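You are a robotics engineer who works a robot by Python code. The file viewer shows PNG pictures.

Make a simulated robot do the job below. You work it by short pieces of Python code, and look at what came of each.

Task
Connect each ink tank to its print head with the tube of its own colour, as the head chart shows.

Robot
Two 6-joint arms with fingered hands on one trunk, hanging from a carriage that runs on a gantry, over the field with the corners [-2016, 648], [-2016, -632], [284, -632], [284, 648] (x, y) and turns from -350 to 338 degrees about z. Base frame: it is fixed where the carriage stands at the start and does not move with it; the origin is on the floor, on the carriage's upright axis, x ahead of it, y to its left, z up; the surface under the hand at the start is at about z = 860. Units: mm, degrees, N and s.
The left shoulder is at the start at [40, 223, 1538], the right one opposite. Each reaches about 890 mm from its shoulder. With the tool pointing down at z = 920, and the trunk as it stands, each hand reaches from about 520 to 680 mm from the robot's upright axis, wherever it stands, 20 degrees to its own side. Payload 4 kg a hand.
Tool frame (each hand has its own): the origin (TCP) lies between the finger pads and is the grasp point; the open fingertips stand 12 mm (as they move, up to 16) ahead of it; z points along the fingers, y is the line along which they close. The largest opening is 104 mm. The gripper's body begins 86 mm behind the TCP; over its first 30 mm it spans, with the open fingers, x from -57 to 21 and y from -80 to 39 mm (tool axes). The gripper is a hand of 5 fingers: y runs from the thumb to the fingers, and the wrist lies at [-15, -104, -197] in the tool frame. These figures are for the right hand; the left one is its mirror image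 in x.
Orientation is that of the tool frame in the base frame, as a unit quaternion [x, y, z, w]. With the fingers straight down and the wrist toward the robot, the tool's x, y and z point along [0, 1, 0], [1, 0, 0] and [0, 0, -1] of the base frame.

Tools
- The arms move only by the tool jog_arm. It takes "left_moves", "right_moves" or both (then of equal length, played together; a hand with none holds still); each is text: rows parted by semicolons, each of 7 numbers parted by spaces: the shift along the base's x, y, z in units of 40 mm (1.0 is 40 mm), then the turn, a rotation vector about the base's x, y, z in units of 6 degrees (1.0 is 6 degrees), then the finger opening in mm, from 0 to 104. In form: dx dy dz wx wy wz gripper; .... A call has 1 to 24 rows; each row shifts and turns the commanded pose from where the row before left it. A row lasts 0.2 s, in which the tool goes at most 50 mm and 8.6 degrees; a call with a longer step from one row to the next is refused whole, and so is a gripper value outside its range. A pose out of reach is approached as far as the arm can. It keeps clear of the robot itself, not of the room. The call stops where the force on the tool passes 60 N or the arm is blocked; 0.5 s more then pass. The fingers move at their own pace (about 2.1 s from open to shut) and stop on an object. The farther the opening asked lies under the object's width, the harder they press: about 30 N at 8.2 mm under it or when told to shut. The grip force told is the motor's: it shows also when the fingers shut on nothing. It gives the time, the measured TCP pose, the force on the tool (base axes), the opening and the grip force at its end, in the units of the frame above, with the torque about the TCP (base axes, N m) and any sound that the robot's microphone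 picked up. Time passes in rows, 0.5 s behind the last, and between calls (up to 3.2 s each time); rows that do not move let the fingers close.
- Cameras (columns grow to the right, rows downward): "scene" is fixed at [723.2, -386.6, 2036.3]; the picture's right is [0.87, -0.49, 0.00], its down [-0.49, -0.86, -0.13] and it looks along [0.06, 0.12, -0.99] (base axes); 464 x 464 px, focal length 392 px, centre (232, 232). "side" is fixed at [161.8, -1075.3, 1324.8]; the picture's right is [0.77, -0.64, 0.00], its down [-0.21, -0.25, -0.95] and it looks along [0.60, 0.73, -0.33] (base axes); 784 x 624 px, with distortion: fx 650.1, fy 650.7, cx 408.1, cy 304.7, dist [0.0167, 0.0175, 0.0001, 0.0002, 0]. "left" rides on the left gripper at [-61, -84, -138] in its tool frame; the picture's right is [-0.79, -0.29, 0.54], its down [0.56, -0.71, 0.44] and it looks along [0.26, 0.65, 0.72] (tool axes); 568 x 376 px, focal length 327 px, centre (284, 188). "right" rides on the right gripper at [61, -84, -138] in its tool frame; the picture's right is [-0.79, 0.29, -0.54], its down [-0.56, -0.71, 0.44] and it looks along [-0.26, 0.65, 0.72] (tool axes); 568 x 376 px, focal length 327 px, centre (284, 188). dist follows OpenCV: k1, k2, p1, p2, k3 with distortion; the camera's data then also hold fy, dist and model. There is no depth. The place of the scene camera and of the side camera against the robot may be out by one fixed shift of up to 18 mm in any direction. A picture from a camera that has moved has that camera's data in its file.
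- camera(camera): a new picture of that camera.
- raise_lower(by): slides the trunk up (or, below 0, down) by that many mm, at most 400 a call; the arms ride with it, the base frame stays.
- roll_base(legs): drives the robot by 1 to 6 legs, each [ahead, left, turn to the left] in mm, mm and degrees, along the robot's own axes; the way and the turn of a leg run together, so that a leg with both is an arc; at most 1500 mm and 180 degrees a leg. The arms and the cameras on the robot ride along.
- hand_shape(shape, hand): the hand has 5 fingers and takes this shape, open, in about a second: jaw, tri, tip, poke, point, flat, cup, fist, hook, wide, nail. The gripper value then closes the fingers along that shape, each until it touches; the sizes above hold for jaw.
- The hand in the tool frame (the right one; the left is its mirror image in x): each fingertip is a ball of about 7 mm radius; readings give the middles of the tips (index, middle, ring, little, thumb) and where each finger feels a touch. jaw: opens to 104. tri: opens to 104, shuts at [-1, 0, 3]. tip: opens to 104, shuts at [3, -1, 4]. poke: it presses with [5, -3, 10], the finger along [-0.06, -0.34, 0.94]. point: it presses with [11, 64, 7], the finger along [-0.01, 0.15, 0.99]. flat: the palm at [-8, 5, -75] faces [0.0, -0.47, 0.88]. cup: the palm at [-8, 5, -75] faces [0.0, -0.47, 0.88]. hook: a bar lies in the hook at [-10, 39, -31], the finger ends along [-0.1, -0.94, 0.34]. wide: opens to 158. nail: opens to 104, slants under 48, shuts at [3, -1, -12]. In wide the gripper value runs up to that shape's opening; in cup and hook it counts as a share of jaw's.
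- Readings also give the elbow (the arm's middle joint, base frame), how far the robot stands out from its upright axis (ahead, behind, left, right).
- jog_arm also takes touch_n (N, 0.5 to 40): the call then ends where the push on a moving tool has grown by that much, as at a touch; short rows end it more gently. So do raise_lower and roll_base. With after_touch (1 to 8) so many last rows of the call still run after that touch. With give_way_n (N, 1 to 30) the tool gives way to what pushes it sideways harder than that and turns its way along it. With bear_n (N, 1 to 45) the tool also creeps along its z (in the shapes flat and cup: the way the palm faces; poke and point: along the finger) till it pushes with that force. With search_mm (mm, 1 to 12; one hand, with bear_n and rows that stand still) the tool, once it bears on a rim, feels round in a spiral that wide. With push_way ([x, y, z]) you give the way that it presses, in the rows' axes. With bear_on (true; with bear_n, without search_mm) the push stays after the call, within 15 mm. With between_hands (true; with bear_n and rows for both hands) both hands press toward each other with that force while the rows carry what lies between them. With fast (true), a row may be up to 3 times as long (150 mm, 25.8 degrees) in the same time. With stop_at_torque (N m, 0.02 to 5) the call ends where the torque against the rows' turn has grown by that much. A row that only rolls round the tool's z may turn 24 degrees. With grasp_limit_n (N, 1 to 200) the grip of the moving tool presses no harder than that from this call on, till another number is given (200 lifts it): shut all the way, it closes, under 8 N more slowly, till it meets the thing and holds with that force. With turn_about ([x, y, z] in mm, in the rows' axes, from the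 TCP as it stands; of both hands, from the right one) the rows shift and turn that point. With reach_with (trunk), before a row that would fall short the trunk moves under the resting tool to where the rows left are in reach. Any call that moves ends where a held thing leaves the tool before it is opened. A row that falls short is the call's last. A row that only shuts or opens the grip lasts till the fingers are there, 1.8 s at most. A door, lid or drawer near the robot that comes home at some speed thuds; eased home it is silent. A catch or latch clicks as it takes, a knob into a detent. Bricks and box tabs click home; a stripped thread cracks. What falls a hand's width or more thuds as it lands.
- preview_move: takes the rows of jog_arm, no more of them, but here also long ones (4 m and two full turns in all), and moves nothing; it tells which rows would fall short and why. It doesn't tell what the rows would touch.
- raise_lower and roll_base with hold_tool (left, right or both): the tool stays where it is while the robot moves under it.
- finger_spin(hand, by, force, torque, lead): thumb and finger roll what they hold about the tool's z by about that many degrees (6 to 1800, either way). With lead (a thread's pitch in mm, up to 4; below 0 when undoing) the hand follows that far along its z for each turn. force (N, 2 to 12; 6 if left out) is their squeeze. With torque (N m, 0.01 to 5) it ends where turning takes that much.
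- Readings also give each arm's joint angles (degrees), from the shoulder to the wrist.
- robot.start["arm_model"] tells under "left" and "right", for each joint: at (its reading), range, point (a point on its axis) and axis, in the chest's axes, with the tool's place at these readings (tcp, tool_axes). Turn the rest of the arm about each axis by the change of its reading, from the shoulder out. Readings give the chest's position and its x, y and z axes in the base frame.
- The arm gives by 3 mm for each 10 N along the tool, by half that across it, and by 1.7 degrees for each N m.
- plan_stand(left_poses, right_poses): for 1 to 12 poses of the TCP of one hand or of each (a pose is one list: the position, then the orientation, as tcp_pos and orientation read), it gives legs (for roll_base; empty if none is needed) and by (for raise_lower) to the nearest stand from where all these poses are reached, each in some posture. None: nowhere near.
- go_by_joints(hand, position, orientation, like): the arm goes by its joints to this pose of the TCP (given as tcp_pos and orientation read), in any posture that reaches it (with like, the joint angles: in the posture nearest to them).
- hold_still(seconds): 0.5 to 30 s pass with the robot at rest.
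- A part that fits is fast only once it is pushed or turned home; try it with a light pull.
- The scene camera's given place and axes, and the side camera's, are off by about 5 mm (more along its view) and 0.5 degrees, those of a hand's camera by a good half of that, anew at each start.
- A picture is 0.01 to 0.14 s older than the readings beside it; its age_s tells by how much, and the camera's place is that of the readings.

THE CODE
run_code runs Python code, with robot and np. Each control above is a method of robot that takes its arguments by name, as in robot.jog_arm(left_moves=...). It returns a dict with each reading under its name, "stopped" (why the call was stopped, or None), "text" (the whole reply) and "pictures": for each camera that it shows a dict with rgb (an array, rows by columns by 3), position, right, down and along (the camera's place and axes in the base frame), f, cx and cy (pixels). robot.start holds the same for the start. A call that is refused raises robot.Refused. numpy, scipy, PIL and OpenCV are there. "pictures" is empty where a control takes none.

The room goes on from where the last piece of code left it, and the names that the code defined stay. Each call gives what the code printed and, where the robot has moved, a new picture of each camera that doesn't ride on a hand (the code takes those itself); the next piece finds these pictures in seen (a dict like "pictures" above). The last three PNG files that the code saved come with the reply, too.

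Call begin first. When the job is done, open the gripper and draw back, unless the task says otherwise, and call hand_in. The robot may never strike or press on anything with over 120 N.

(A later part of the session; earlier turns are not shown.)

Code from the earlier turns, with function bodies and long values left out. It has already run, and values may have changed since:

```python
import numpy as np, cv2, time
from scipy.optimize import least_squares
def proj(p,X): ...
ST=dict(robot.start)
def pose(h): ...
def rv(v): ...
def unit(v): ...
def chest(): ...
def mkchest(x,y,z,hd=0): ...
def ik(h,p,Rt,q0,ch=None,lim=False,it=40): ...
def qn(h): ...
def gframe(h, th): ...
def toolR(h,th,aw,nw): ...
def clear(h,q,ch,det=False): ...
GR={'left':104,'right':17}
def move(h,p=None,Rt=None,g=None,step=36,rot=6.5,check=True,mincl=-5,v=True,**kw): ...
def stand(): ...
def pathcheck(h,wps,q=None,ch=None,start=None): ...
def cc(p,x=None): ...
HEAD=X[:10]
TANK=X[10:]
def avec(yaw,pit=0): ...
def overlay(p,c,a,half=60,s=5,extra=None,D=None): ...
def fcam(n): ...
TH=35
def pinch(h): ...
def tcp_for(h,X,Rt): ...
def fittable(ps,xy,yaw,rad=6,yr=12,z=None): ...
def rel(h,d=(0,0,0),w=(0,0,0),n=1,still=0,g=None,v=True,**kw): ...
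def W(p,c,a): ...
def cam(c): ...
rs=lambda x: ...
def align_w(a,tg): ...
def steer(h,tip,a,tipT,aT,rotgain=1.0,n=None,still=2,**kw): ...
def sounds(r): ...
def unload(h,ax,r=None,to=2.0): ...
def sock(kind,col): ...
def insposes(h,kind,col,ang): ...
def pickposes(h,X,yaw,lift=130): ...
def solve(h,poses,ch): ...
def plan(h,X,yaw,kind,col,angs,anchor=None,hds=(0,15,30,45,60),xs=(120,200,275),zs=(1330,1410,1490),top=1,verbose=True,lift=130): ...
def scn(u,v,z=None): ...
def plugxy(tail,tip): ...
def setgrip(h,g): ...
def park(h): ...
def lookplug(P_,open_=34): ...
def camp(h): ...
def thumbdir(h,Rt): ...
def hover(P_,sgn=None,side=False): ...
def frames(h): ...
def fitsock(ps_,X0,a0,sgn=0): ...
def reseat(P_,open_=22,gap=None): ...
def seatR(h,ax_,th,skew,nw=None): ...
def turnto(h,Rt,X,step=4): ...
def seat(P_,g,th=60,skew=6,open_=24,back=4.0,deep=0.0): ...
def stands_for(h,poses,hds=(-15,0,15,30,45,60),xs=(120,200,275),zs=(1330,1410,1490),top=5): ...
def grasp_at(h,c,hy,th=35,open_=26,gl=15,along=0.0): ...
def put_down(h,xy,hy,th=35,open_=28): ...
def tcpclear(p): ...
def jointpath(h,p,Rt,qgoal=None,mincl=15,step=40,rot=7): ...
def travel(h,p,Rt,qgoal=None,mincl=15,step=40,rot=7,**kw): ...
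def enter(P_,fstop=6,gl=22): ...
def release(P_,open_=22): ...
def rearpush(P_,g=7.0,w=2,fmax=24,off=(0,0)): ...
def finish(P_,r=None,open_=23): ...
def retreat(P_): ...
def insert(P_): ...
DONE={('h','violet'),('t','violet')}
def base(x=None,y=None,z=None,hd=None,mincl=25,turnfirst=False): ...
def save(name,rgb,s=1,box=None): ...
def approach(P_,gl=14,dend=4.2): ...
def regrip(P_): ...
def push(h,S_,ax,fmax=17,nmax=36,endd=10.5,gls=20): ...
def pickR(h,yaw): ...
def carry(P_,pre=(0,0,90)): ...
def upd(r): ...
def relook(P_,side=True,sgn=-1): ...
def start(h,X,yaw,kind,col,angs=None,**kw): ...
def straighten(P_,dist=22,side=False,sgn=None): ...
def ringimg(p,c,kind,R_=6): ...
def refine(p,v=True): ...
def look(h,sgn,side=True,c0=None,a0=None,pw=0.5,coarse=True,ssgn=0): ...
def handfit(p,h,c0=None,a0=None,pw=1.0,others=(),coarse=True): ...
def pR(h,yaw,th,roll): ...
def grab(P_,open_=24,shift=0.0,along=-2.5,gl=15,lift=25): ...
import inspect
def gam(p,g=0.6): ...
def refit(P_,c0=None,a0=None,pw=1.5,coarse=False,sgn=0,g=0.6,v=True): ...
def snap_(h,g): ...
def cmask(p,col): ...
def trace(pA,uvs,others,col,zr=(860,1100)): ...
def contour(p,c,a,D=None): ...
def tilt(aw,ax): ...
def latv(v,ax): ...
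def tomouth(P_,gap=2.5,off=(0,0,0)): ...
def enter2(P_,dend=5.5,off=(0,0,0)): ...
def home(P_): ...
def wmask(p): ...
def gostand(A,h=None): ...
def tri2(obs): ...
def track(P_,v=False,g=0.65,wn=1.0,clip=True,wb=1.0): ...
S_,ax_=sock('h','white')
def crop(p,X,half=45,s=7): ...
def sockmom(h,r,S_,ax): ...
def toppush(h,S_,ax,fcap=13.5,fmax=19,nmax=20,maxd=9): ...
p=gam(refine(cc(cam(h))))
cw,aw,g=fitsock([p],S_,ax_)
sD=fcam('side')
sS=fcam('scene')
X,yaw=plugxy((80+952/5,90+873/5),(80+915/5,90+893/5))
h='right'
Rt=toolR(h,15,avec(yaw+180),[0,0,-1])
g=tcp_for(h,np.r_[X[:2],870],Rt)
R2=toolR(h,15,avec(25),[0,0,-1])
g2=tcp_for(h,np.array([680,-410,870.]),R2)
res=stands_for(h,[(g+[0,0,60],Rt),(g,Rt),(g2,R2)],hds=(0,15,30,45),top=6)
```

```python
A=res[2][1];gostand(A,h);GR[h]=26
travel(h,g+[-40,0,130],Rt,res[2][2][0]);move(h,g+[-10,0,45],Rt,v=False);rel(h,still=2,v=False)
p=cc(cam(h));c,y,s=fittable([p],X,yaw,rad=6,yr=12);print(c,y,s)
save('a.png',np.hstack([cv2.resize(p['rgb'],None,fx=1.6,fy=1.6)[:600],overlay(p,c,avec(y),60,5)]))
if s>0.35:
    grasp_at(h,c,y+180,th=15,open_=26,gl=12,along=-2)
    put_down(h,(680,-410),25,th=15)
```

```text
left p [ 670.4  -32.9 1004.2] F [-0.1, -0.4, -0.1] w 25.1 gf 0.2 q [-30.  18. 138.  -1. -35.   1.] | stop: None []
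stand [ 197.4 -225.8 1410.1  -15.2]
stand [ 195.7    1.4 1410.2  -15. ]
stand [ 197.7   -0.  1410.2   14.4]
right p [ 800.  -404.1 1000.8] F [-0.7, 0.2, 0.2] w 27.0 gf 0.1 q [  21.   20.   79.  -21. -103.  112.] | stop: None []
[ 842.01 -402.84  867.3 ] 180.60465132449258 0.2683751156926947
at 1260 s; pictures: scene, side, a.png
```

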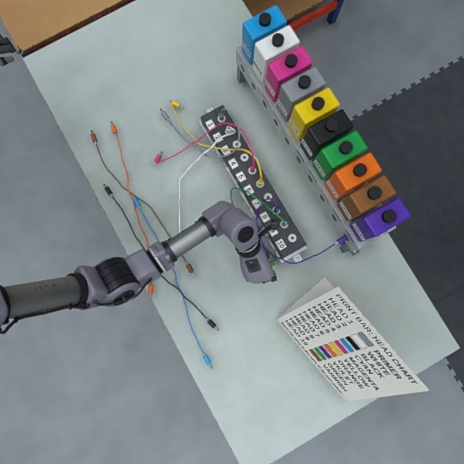

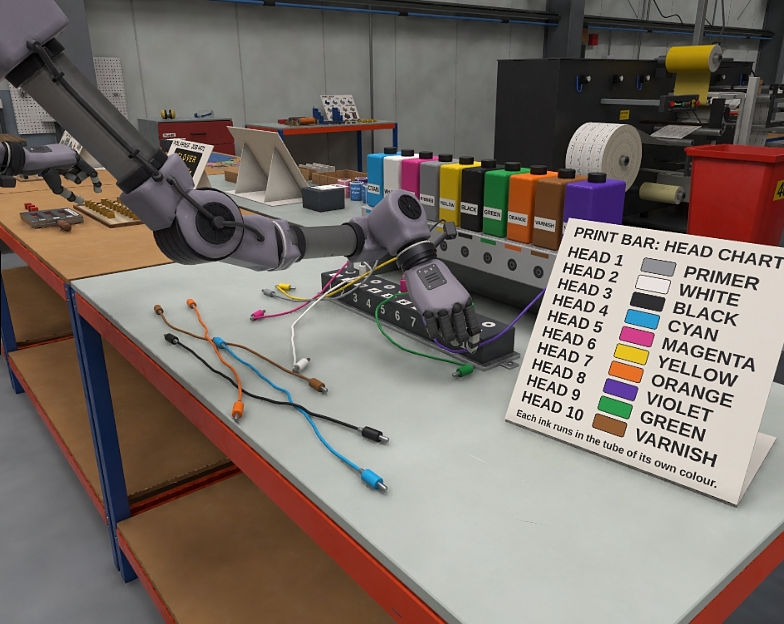

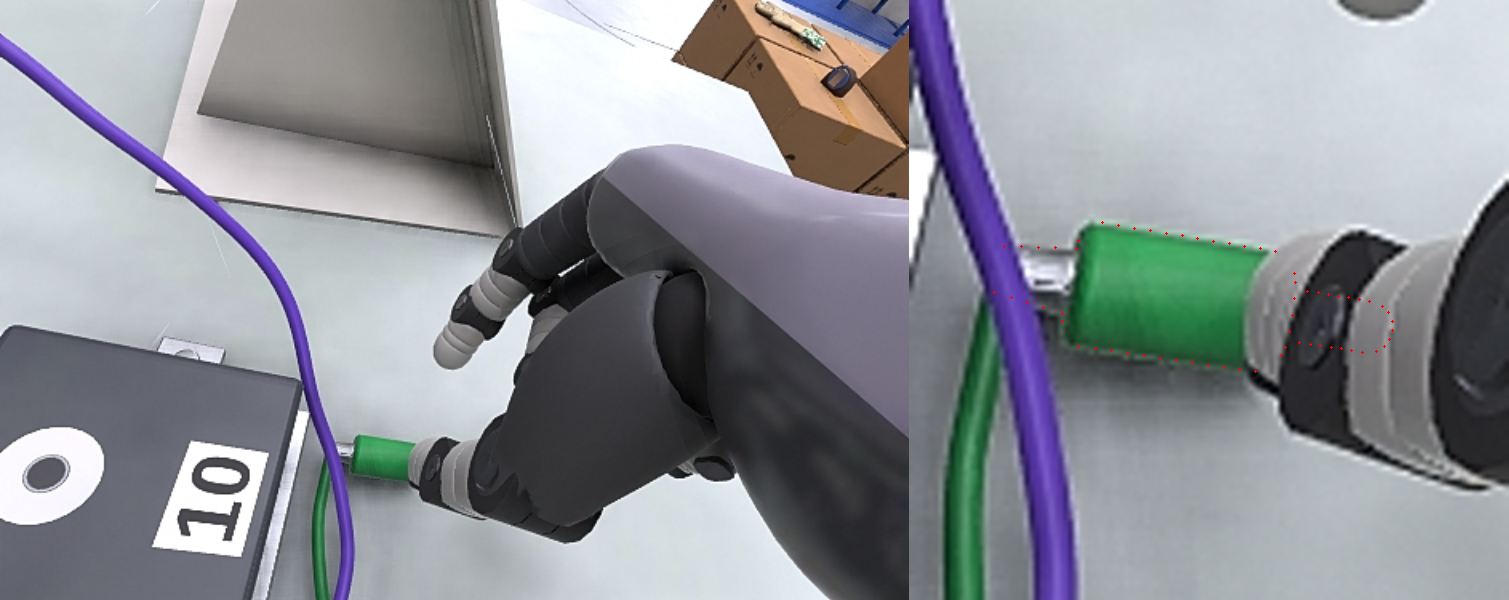

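```python
grasp_at(h,c,y+180,th=15,open_=26,gl=12,along=-3)
put_down(h,(680,-410),25,th=15)
rel(h,(-60,0,80),n=4,v=False)
sS=fcam('scene');save('b.png',sS['rgb'],5,(80,90,400,380))
```

```text
right p [ 834.7 -401.4  917.1] F [-0.7, 0.7, -0.5] w 27.1 gf 0.1 q [ 27.  16.  56. -25. -85. 118.] | stop: None []
touch at [ 1.34 -0.33  0.76] [-0.91  0.38  2.87]
right p [ 836.2 -404.7  872.7] F [0.61, 0.34, 2.68] w 12.0 gf 11.7 q [ 29.  15.  43. -27. -76. 122.] | stop: None ['right_touch: [[4.6, 6.5, 3.6], -, -, -, [0.4, -5.9, 4.5]]']
right p [ 834.7 -404.3  901. ] F [-0.8, 0.4, -0.8] w 12.5 gf 4.9 q [ 28.  16.  51. -26. -82. 119.] | stop: None ['right_touch: [[4.6, 7.7, 5.7], -, -, -, [1.0, -7.0, 5.0]]']
right p [ 678.4 -410.7  902.1] F [-1.0, -0.5, -0.5] w 12.4 gf 5.6 q [-14.  26. 100. -15. -80. 109.] | stop: None ['right_touch: [[4.5, 7.5, 4.9], -, -, -, [0.4, -7.4, 4.9]]']
right p [ 676.7 -410.5  930.8] F [-0.1, -0.1, -0.3] w 29.4 gf 0.0 q [-15.  28. 106. -12. -84. 108.] | stop: None []
at 1285 s; pictures: scene, side, b.png
```

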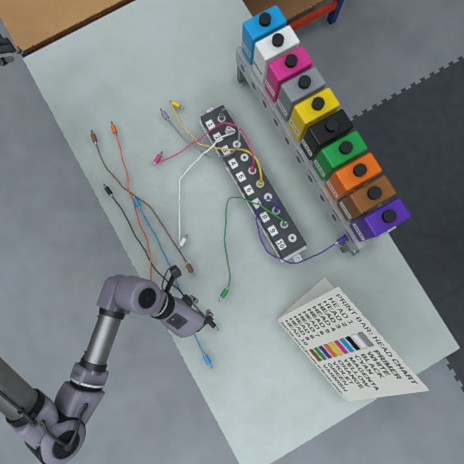

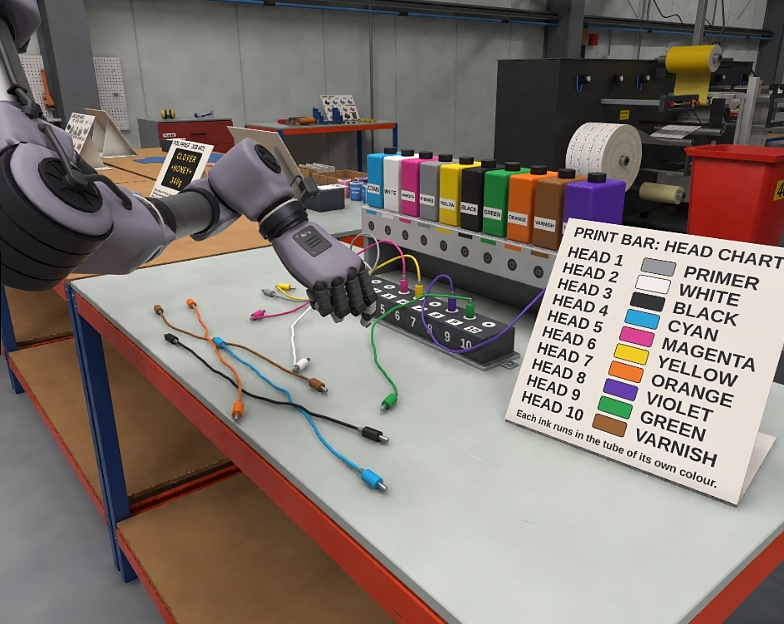

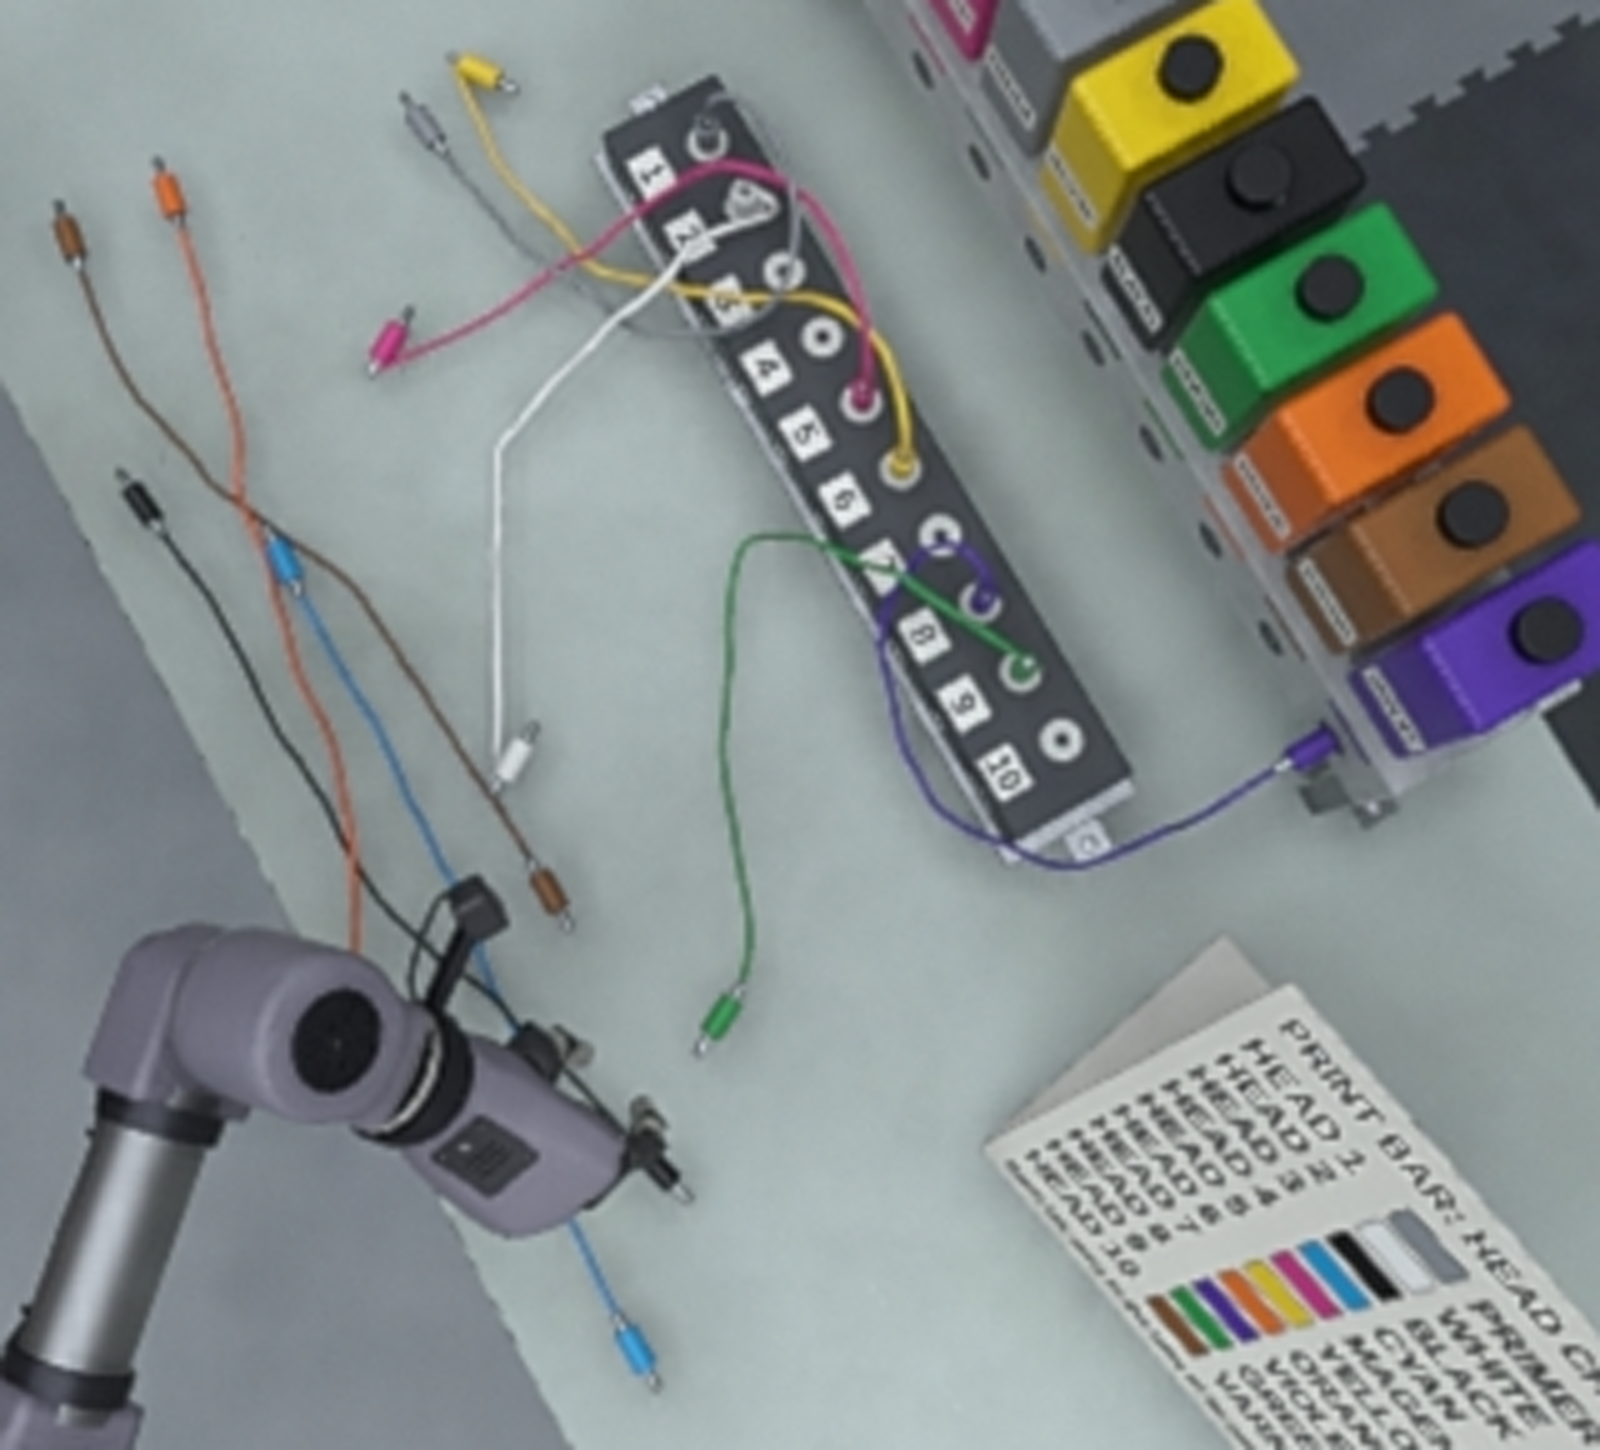

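```python
X,yaw=plugxy((80+168/5,90+192/5),(80+157/5,90+157/5));print(X,yaw)
PLN=start('right',X,yaw,'h','orange')
```

```text
[634.98 199.84 867.3 ] 79.0585608208465
50.6 right A [ 200.  375. 1410.   15.] yB 75 ang -30 [-26.   9. 111.   6. -42.  57.] [ 12.  21.  72.  35. -13. -72.] {'ok': True, 'm': 11, 'cl': 136, 'sm': 55, 'j2': 16, 'q': array([ -8.,  29., 103.,   6., -23., -33.])} {'table': (58, 18), 'bar': (17, 19), 'rack': (106, 17), 'tanks': (122, 16), 'cam': (781, 3), 'bench2': (749, 15), 'chart': (223, 10)}
stand [ 197.3  380.7 1409.    14.4]
right p [625.4 159.6 995.4] F [-0.4, -0.4, -0.3] w 34.7 gf 0.0 q [-33.  30. 133.   9. -55.  76.] | stop: None []
plug [632.35 200.33 867.3 ] 81.4 0.62
at 1292 s; pictures: scene, side, a.png
```

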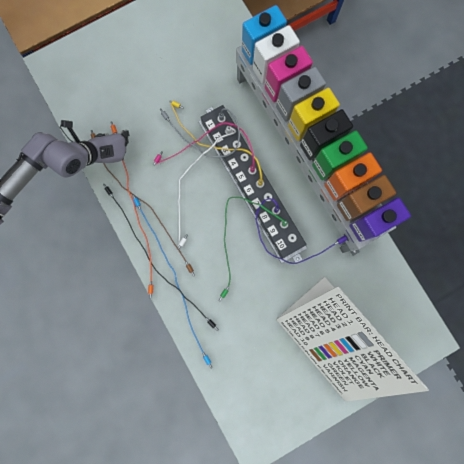

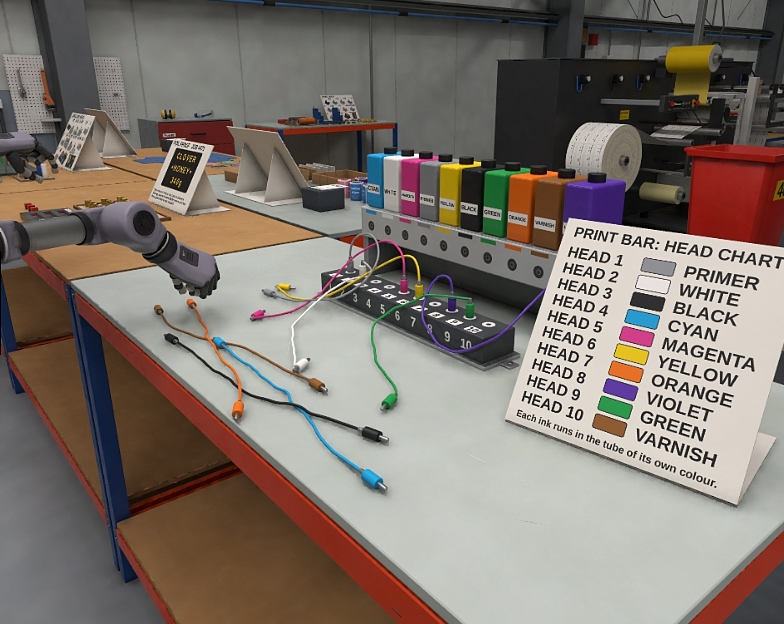

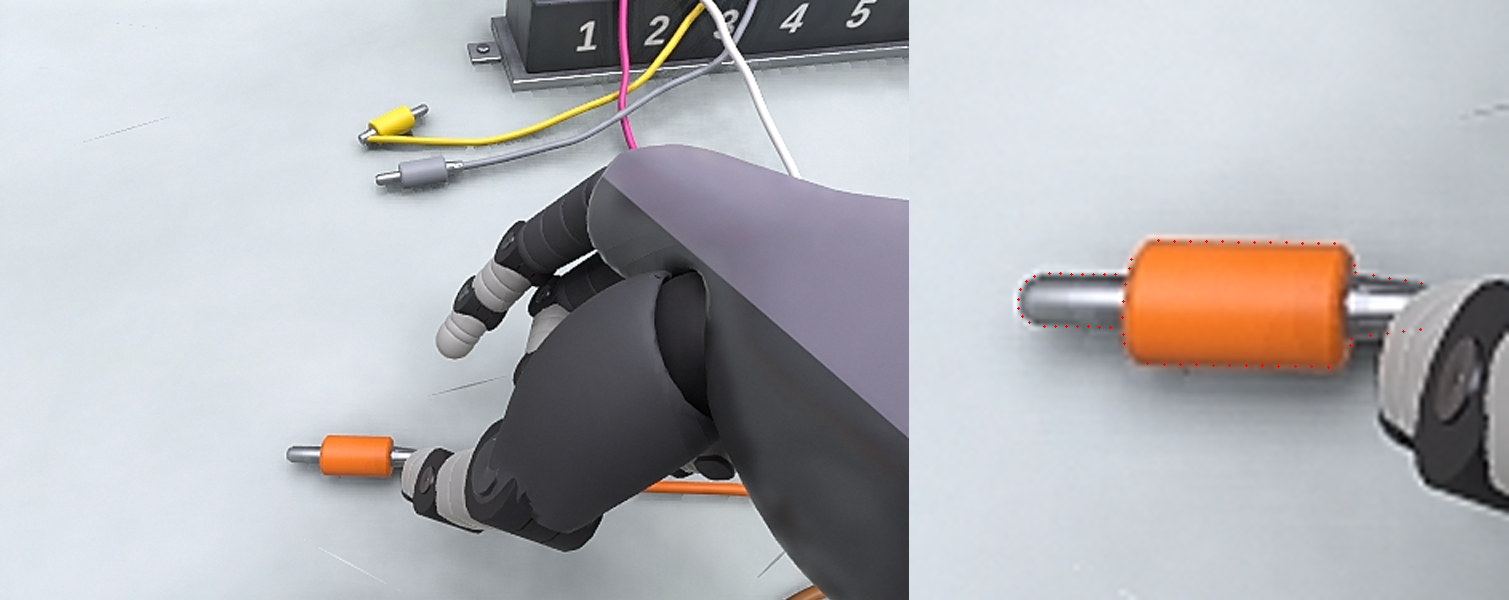

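```python
h='right'
for st in [(200,75,1410,15),(200,75,1330,15),(200,0,1330,15),(120,0,1330,15),(120,75,1330,15)]:
    r_=solve(h,insposes(h,'h','orange',-30),mkchest(*st));print(st,r_ and (round(r_[0],1),r_[1][2].round(),round(clear(h,r_[1][2],mkchest(*st)))))
ok=grab(PLN);print(ok)
if ok:
    rel(h,(70,30,130),n=8,still=1)
```

```text
(200, 75, 1410, 15) (np.float64(49.7), array([ 12.,  21.,  72.,  35., -13., -72.]), 17)
(200, 75, 1330, 15) (np.float64(60.0), array([ 10.,  25.,  86.,  22., -24., -54.]), 17)
(200, 0, 1330, 15) (np.float64(63.1), array([ 12.,  14.,  86.,   9., -27., -52.]), 17)
(120, 0, 1330, 15) (np.float64(57.0), array([ 28.,  13.,  65.,  19., -22., -64.]), 17)
(120, 75, 1330, 15) (np.float64(55.6), array([ 27.,  22.,  65.,  36., -22., -74.]), 17)
touch at [ 1.87 -1.34  0.56] [ 0.12 -0.5   3.29] [[3.2, 19.2, 12.6], None, None, None, None]
right p [632.2 192.4 869.4] F [-1.13, 1.24, 3.97] w 7.9 gf 14.8 q [-25.  10. 111.   9. -43.  53.] | stop: None ['right_touch: [[4.1, 4.0, 5.0], -, -, -, [-1.0, -10.1, 4.4]]']
right p [631.1 191.3 893.8] F [-0.2, -0.05, 0.01] w 7.0 gf 6.9 q [-26.  12. 116.   9. -46.  55.] | stop: None ['right_touch: [[4.4, 3.7, 6.1], -, -, -, [0.1, -9.1, 4.6]]']
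[5.3, 9.5, 4.8] [-0.1, -14.8, 3.4] []
handfit c(a,b,n)=[ 2.9  -1.29  3.71] ang(b,n)=[-2.95  0.13] tip=[30.57 -2.72  3.77] s=0.371
True
right p [ 702.6  222.  1023.2] F [0.3, 0.0, 0.7] w 7.0 gf 7.1 q [ -9.  11. 127.  10. -74.  57.] | stop: None ['right_touch: [[3.7, 3.5, 5.4], -, -, -, [0.5, -9.6, 5.4]]']
at 1307 s; pictures: scene, side, c.png
```

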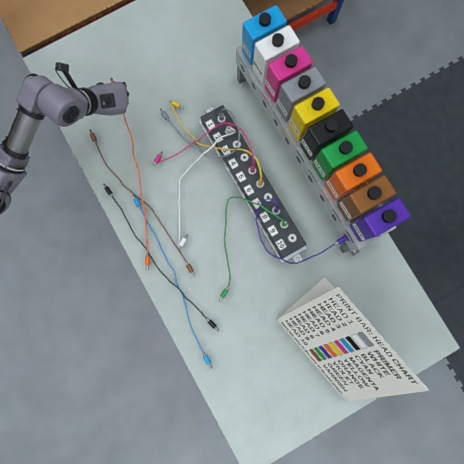

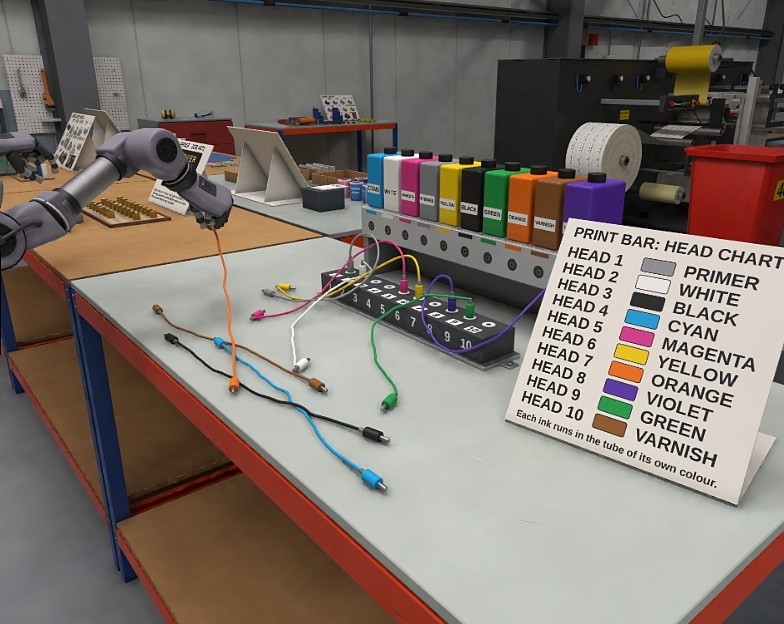

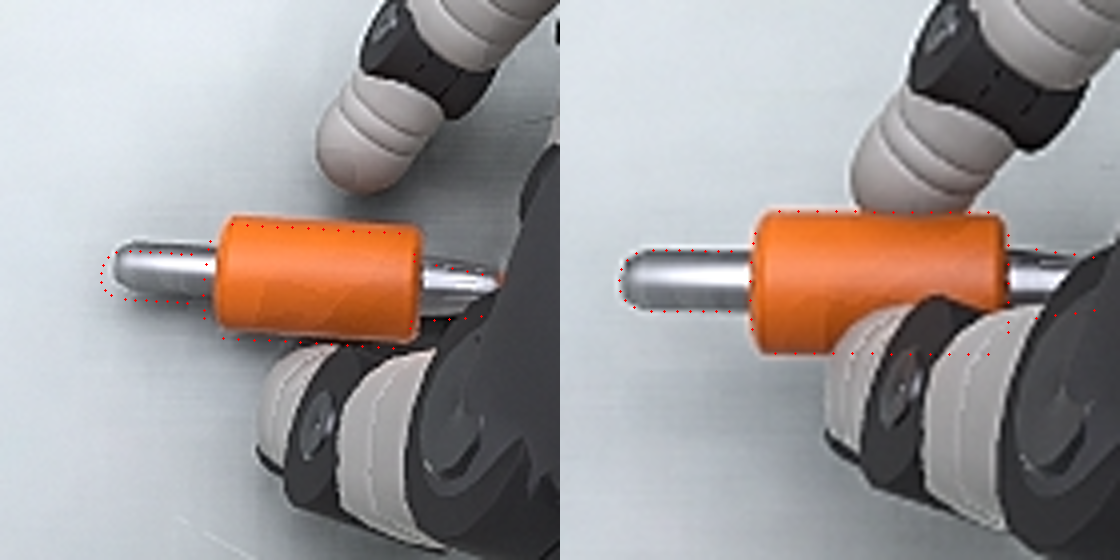

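```python
def carry2(P_,B,pre=None):
    h=P_['h'];IP=insposes(h,P_['kind'],P_['col'],P_['ang']);B=np.array(B,float);P_['B']=B;P_['qb']=solve(h,IP,mkchest(*B))[1]
    if pre is not None: rel(h,pre,n=5,v=False)
    a=stand();off=np.r_[a[:3]-B[:3]];off[0]=0
    travel(h,IP[0][0]+off,IP[0][1],P_['qb'][0],step=22,rot=5)
    base(x=B[0],y=B[1],hd=B[3])
    if abs(a[2]-B[2])>8: base(z=B[2])
    travel(h,*IP[0],step=20,rot=5)
    tc=ST.get(h+'_touch')
    if not(tc and tc[0] and tc[4]): raise Exception('lost plug?')
carry2(PLN,(200,0,1330,15))
p=refine(cc(cam(h)));save('a.png',gam(p,.8)['rgb'],2.2)
```

```text
right p [ 839.9  148.5 1104.1] F [0.4, -1.1, -0.8] w 6.6 gf 7.0 q [  1.  16. 116.   4. -45. -44.] | stop: None ['right_touch: [[5.4, 3.8, 6.7], -, -, -, [0.8, -9.5, 5.2]]']
stand [ 201.8  -14.1 1409.8   14.4]
stand [ 201.8  -14.  1331.5   14.4]
right p [ 842.2 -230.2 1022.3] F [-0.4, -0.3, 0.0] w 6.5 gf 6.8 q [  1.  13. 116.   3. -45. -46.] | stop: None ['right_touch: [[4.6, 3.0, 6.2], -, -, -, [1.0, -7.8, 5.1]]']
rings ['h3', 'h4', 't5', 't8'] corr [ 0.27 -0.49 -2.06 -0.05  0.07 -0.02] res 0.1
at 1317 s; pictures: scene, side, a.png
```

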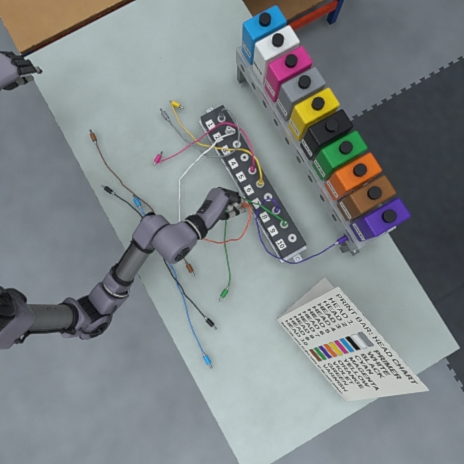

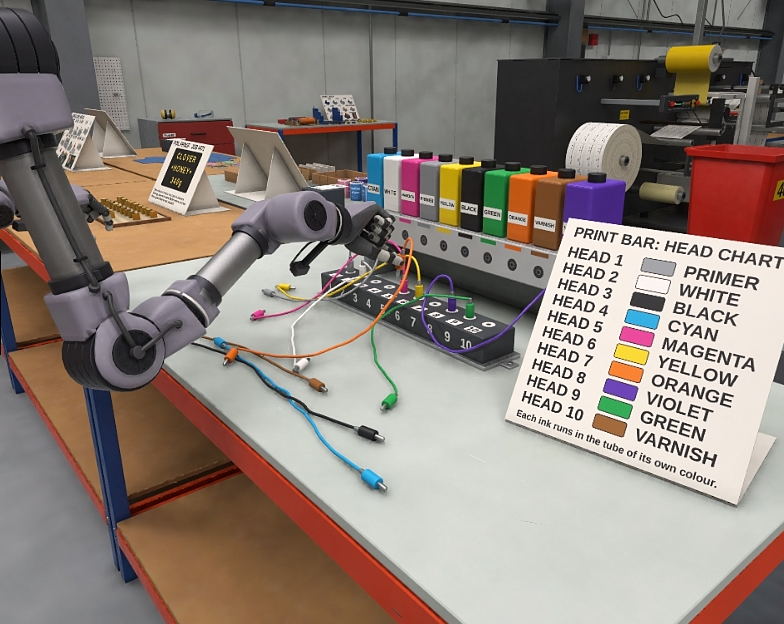

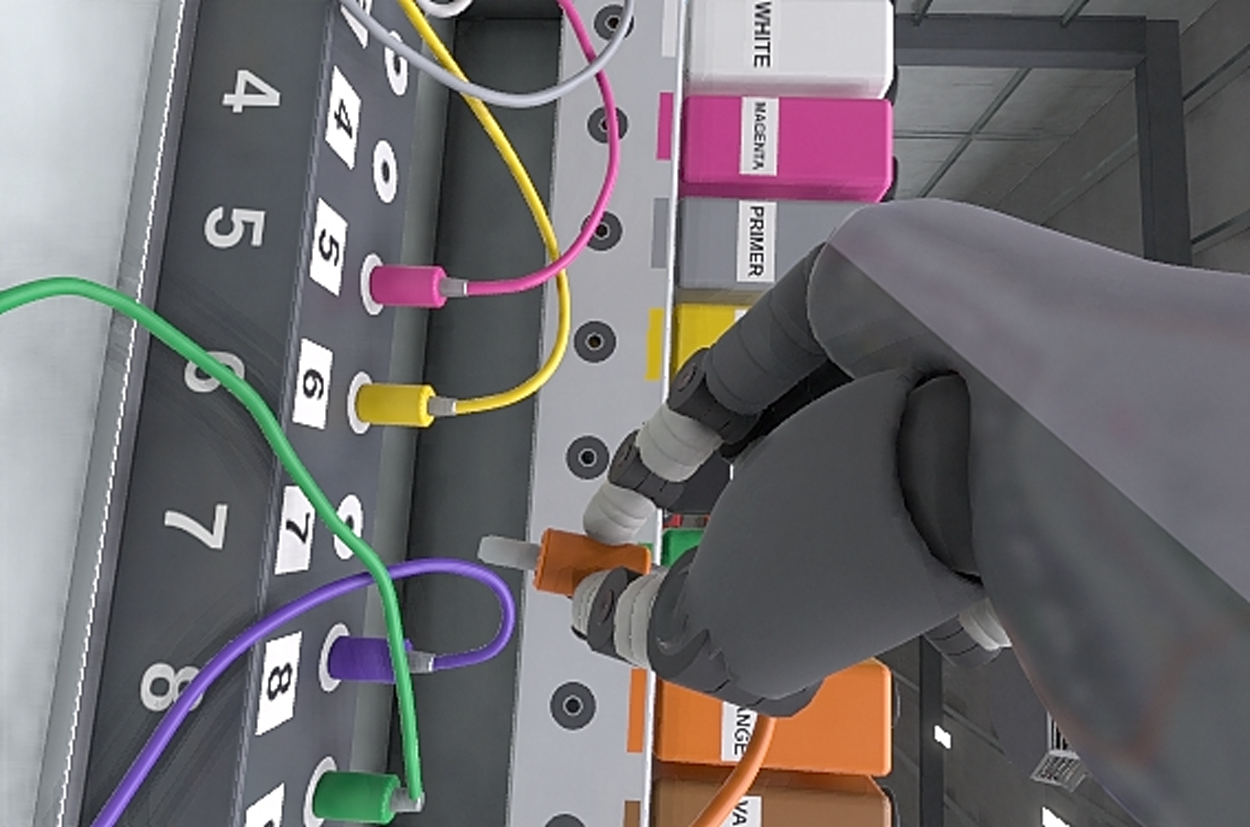

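```python
def hover(P_,sgn=0,side=False,via=None):
    h=P_['h'];IP=insposes(h,P_['kind'],P_['col'],P_['ang']);S_,ax_=sock(P_['kind'],P_['col'])
    if via is not None: move(h,IP[1][0]+via,IP[1][1],step=12,mincl=-10,v=False)
    move(h,*IP[1],step=10,mincl=-10,v=False);rel(h,still=3)
    p=gam(refine(cc(cam(h))),.7);p['sgn']=sgn;p['k']=35;oth=[]
    if side: ps=fcam('side');ps.update(sgn=0,k=30);oth=[ps]
    c,a=handfit(p,h,c0=pinch(h)+gframe(h,TH)[1]*3.5,pw=0.7 if side else 3,others=oth);cw,aw=W(p,c,a)
    P_['c'],P_['a']=c,a;P_['ref']=(c,a);P_['L']=dict(c=c,a=a,cw=cw,aw=aw,tip=cw+aw*27.7,ball=cw+aw*24.6,p=p)
    print('tip-socket',cw+aw*27.7-S_,'axis',aw)
    ps=oth[0] if side else fcam('side')
    big=cv2.resize(p['rgb'],None,fx=1.33,fy=1.33,interpolation=cv2.INTER_CUBIC)
    save('a.png',np.hstack([big[:500],overlay(p,cw,aw,50,5,extra=np.r_[HEAD,TANK]),overlay(gam(ps,.8),cw,aw,25,10,extra=np.r_[HEAD,TANK])]))
hover(PLN,via=(-25,14,22),side=True)
```

```text
right p [ 930.8 -231.2  977.8] F [0.11, 0.58, 0.01] w 6.5 gf 6.5 q [ 14.  12.  93.   8. -35. -52.] | stop: None ['right_touch: [[4.2, 3.9, 5.4], -, -, -, [0.4, -8.1, 5.4]]']
rings ['h7'] corr [ 0.09 -1.37 -1.29 -0.04  0.04 -0.01] res 0.020000000000000004
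handfit c(a,b,n)=[ 2.24 -5.19 -0.91] ang(b,n)=[  0.45 -15.83] tip=[28.87 -4.97 -8.56] s=0.635
tip-socket [-9.54 -0.19 27.6 ] axis [-0.24  0.15 -0.96]
at 1321 s; pictures: scene, side, a.png
```

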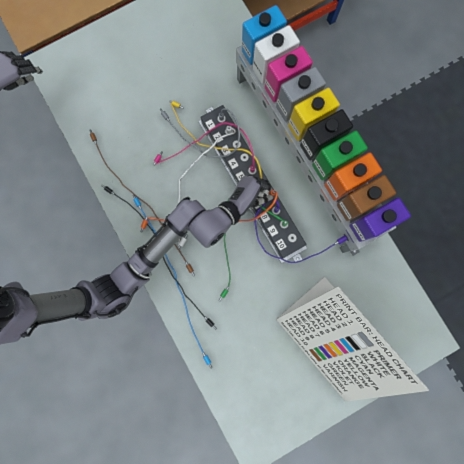

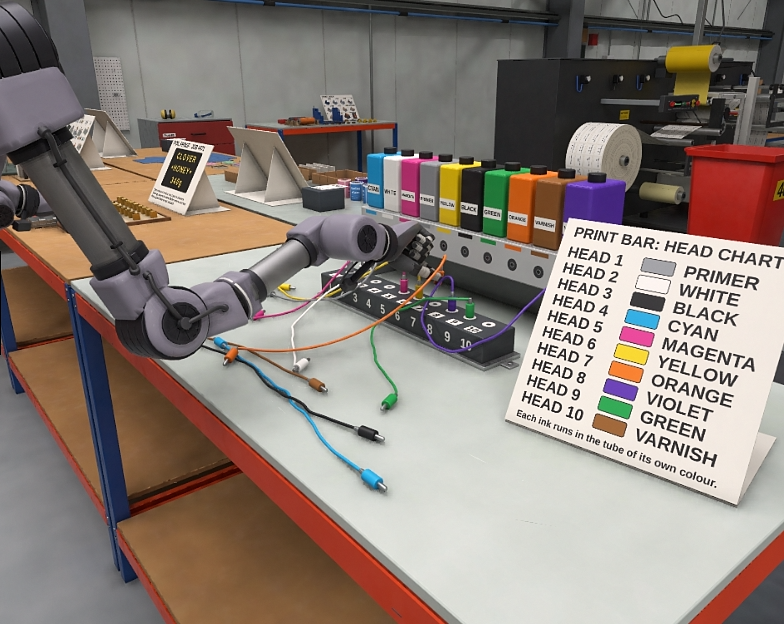

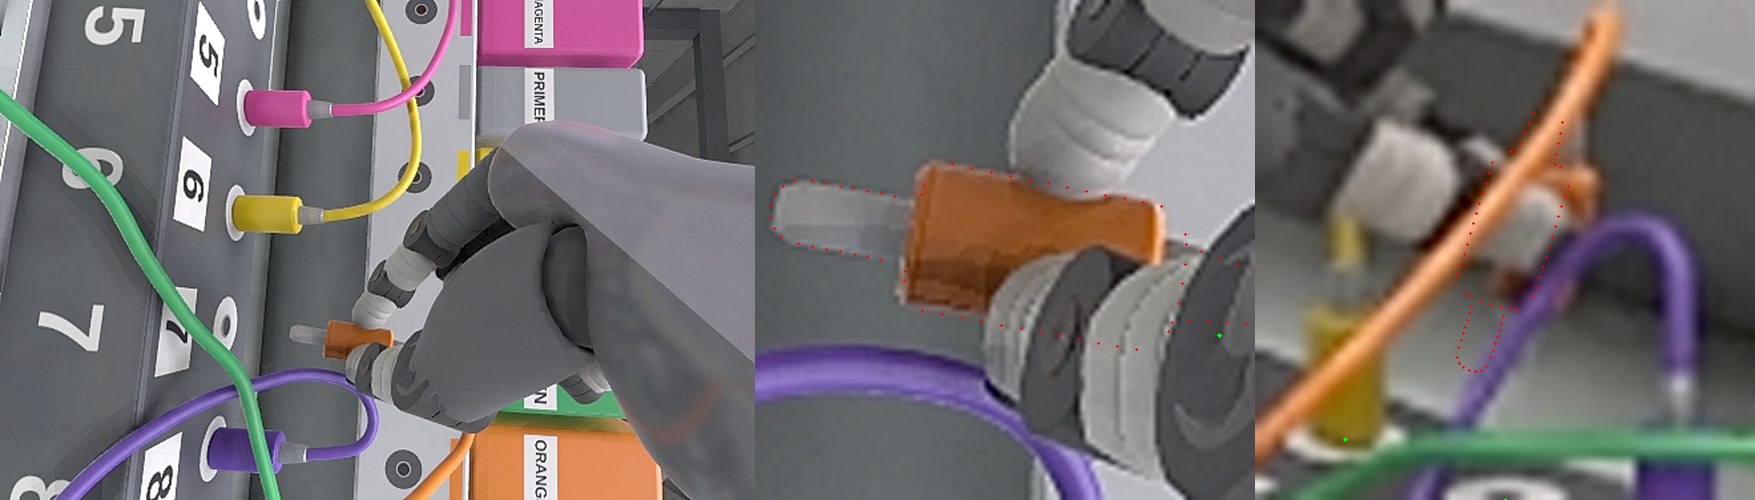

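```python
rel(h,(4,4,22),n=3,still=3)
p=gam(refine(cc(cam(h))),.7);p['sgn']=0;p['k']=35
c,a=handfit(p,h,c0=pinch(h)+gframe(h,TH)[1]*4,pw=0.3);cw,aw=W(p,c,a);print(cw,aw)
ps=fcam('side')
save('a.png',np.hstack([overlay(p,cw,aw,45,9),overlay(gam(ps,.8),cw,aw,27,15)]))
print(ST[h+'_fingertips'][0],ST[h+'_fingertips'][4])
```

```text
right p [ 936.8 -226.5  999.9] F [-0.12, 0.58, -0.18] w 6.5 gf 7.0 q [ 15.  12.  95.   8. -38. -52.] | stop: None ['right_touch: [[3.9, 4.0, 5.8], -, -, -, [1.2, -7.9, 5.2]]']
rings ['h7', 't5'] corr [-0.98 -1.27 -1.52  0.02  0.   -0.04] res 0.06
handfit c(a,b,n)=[ 4.89 -2.23  4.14] ang(b,n)=[7.86 1.44] tip=[32.32  1.57  4.84] s=0.399
[ 938.73 -230.9   989.46] [ 0.08  0.11 -0.99]
[6.1, 7.7, 4.2] [-0.7, -13.1, 3.2]
at 1322 s; pictures: scene, side, a.png
```

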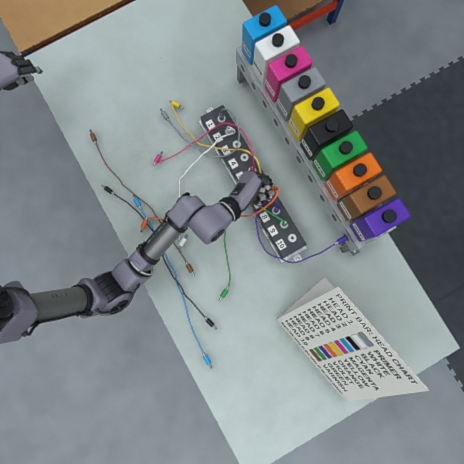

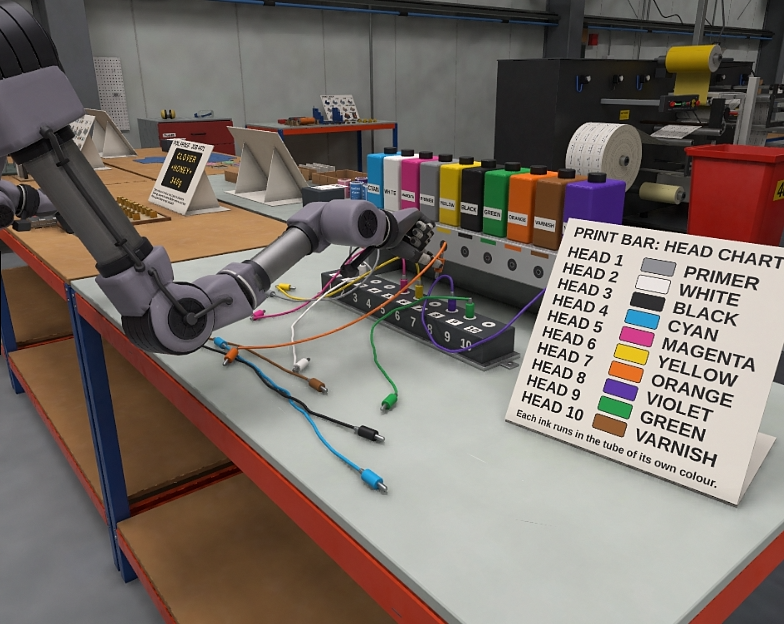

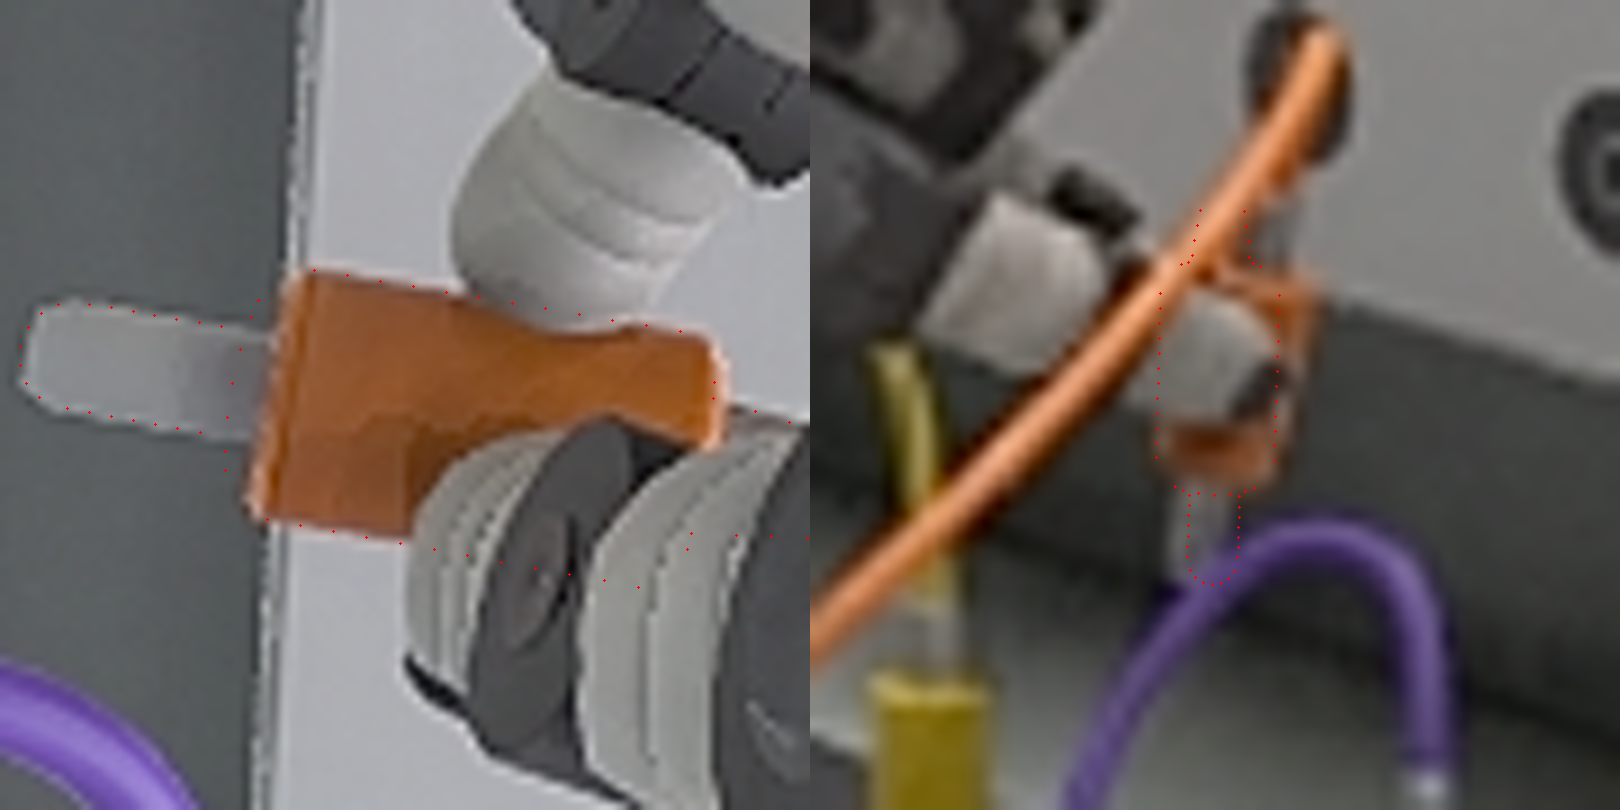

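```python
def crop2px(p,cw,aw,half,s,xy):
    m=proj(p,cw+aw*4);return np.array([int(m[0])-half,int(m[1])-half])+np.array(xy)/s
def slide(p,cw,aw,ps,pts):
    # pts: list of (t along the plug, side px); keep the own camera's outline, move along its lines of sight
    o=p['position'];A=cw-aw*13;T=cw+aw*27.7
    def mk(x):
        A2=A+unit(A-o)*x[0];T2=T+unit(T-o)*x[1];a=unit(T2-A2);return (A2+a*13+T2-a*27.7)/2,a
    def rs(x):
        c,a=mk(x);return np.concatenate([proj(ps,c+a*t)-uv for t,uv in pts])
    s=least_squares(rs,[0,0]);print('slide',s.x,rs(s.x));return mk(s.x)
pts=[(t,crop2px(ps,cw,aw,27,15,(x-810,y))) for t,(x,y) in [(-13,(1266,285)),(13,(1213,474)),(24,(1191,560))]]
cw2,aw2=slide(p,cw,aw,ps,pts)
c2,a2=p['tR'].T@(cw2-p['tp']),p['tR'].T@aw2
c2,a2=handfit(p,h,c0=c2,a0=a2,pw=8,coarse=False);cw2,aw2=W(p,c2,a2);print(cw2,aw2)
save('a.png',np.hstack([overlay(p,cw2,aw2,45,9),overlay(gam(ps,.8),cw2,aw2,27,15)]))
```

```text
slide [ 6.64 -4.4 ] [-0.13 -1.    0.01 -0.25  0.06 -0.38]
handfit c(a,b,n)=[ 4.44 -0.96  7.11] ang(b,n)=[  1.27 -12.66] tip=[31.45 -0.35  0.99] s=0.410
[ 941.94 -231.27  989.89] [-0.19  0.13 -0.97]
at 1322 s; pictures: a.png
```

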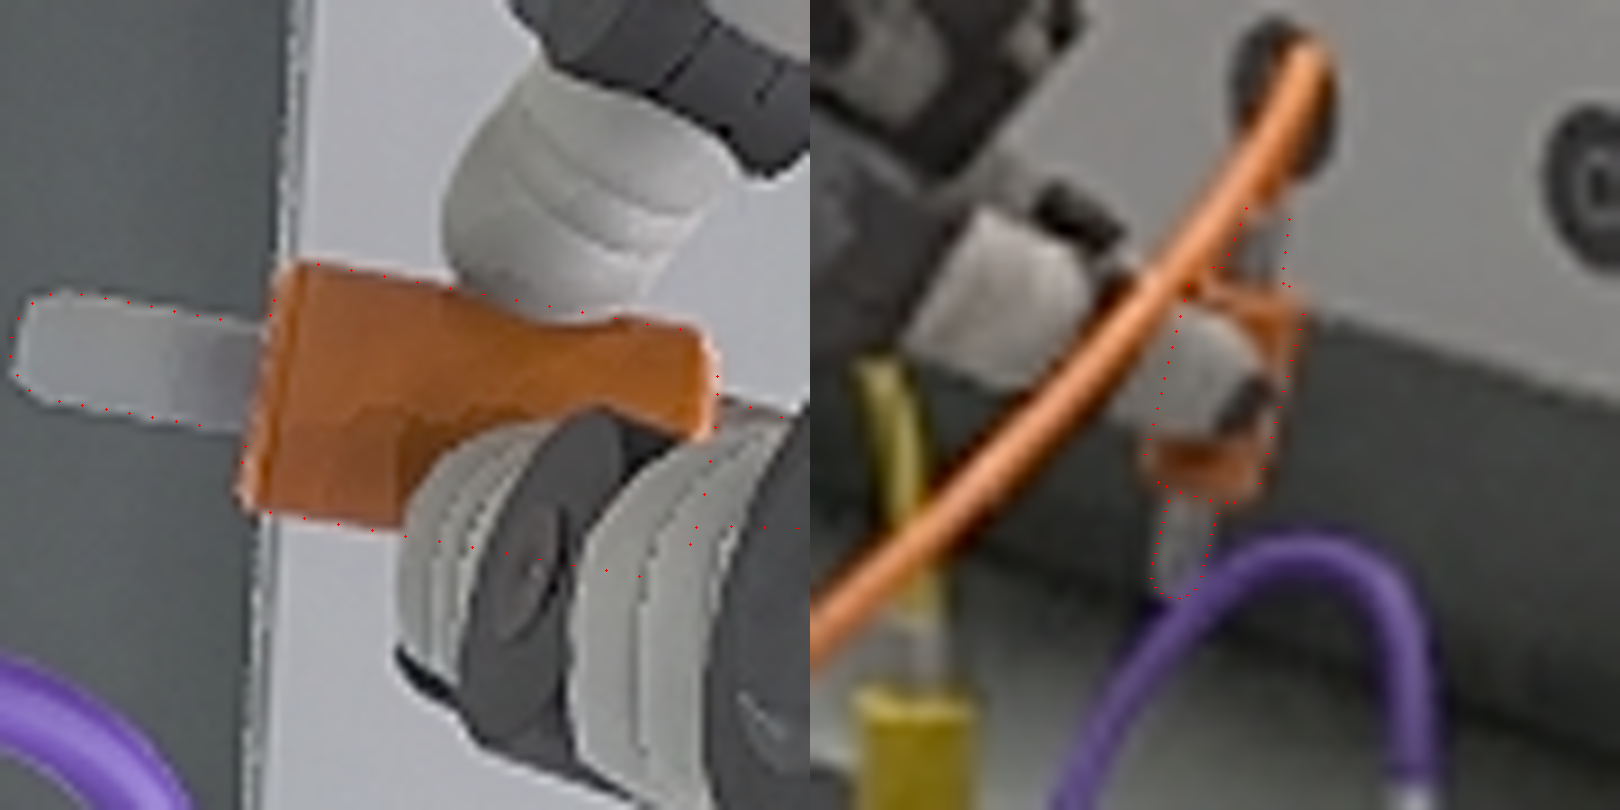

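```python
S_,ax_=sock('h','orange')
PLN['c'],PLN['a']=c2,a2;PLN['ref']=(c2,a2)
w=align_w(aw2,ax_)*0.7;tp,R0=pose(h);tip=cw2+aw2*27.7
Rn=rv(w)@R0;pe=(S_+ax_*14.7)-Rn@(R0.T@(tip-tp))
q=ik(h,pe,Rn,qn(h),chest()) if False else None
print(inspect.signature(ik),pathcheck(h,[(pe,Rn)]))
steer(h,tip,aw2,S_-ax_*32+[0,3,0],ax_,rotgain=0.7,v=False)
L=track(PLN,True);rel(h,S_-ax_*12-L['tip'],n=4,still=3);L=track(PLN,True);ps=fcam('side')
save('a.png',np.hstack([overlay(L['p'],L['cw'],L['aw'],54,7,extra=HEAD)[:750],overlay(gam(ps,.8),L['cw'],L['aw'],25,15,extra=HEAD)]))
```

```text
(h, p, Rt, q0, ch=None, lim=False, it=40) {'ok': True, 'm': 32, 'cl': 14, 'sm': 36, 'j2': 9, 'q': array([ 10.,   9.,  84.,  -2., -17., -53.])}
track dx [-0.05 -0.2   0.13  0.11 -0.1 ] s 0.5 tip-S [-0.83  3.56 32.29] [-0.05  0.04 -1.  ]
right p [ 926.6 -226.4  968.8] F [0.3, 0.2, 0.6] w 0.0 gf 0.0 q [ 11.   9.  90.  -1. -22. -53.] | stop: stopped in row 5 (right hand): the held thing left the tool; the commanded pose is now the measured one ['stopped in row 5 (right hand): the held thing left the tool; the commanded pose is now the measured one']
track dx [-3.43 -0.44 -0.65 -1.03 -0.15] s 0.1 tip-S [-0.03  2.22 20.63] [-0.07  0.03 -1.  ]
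at 1326 s; pictures: scene, side, a.png
```

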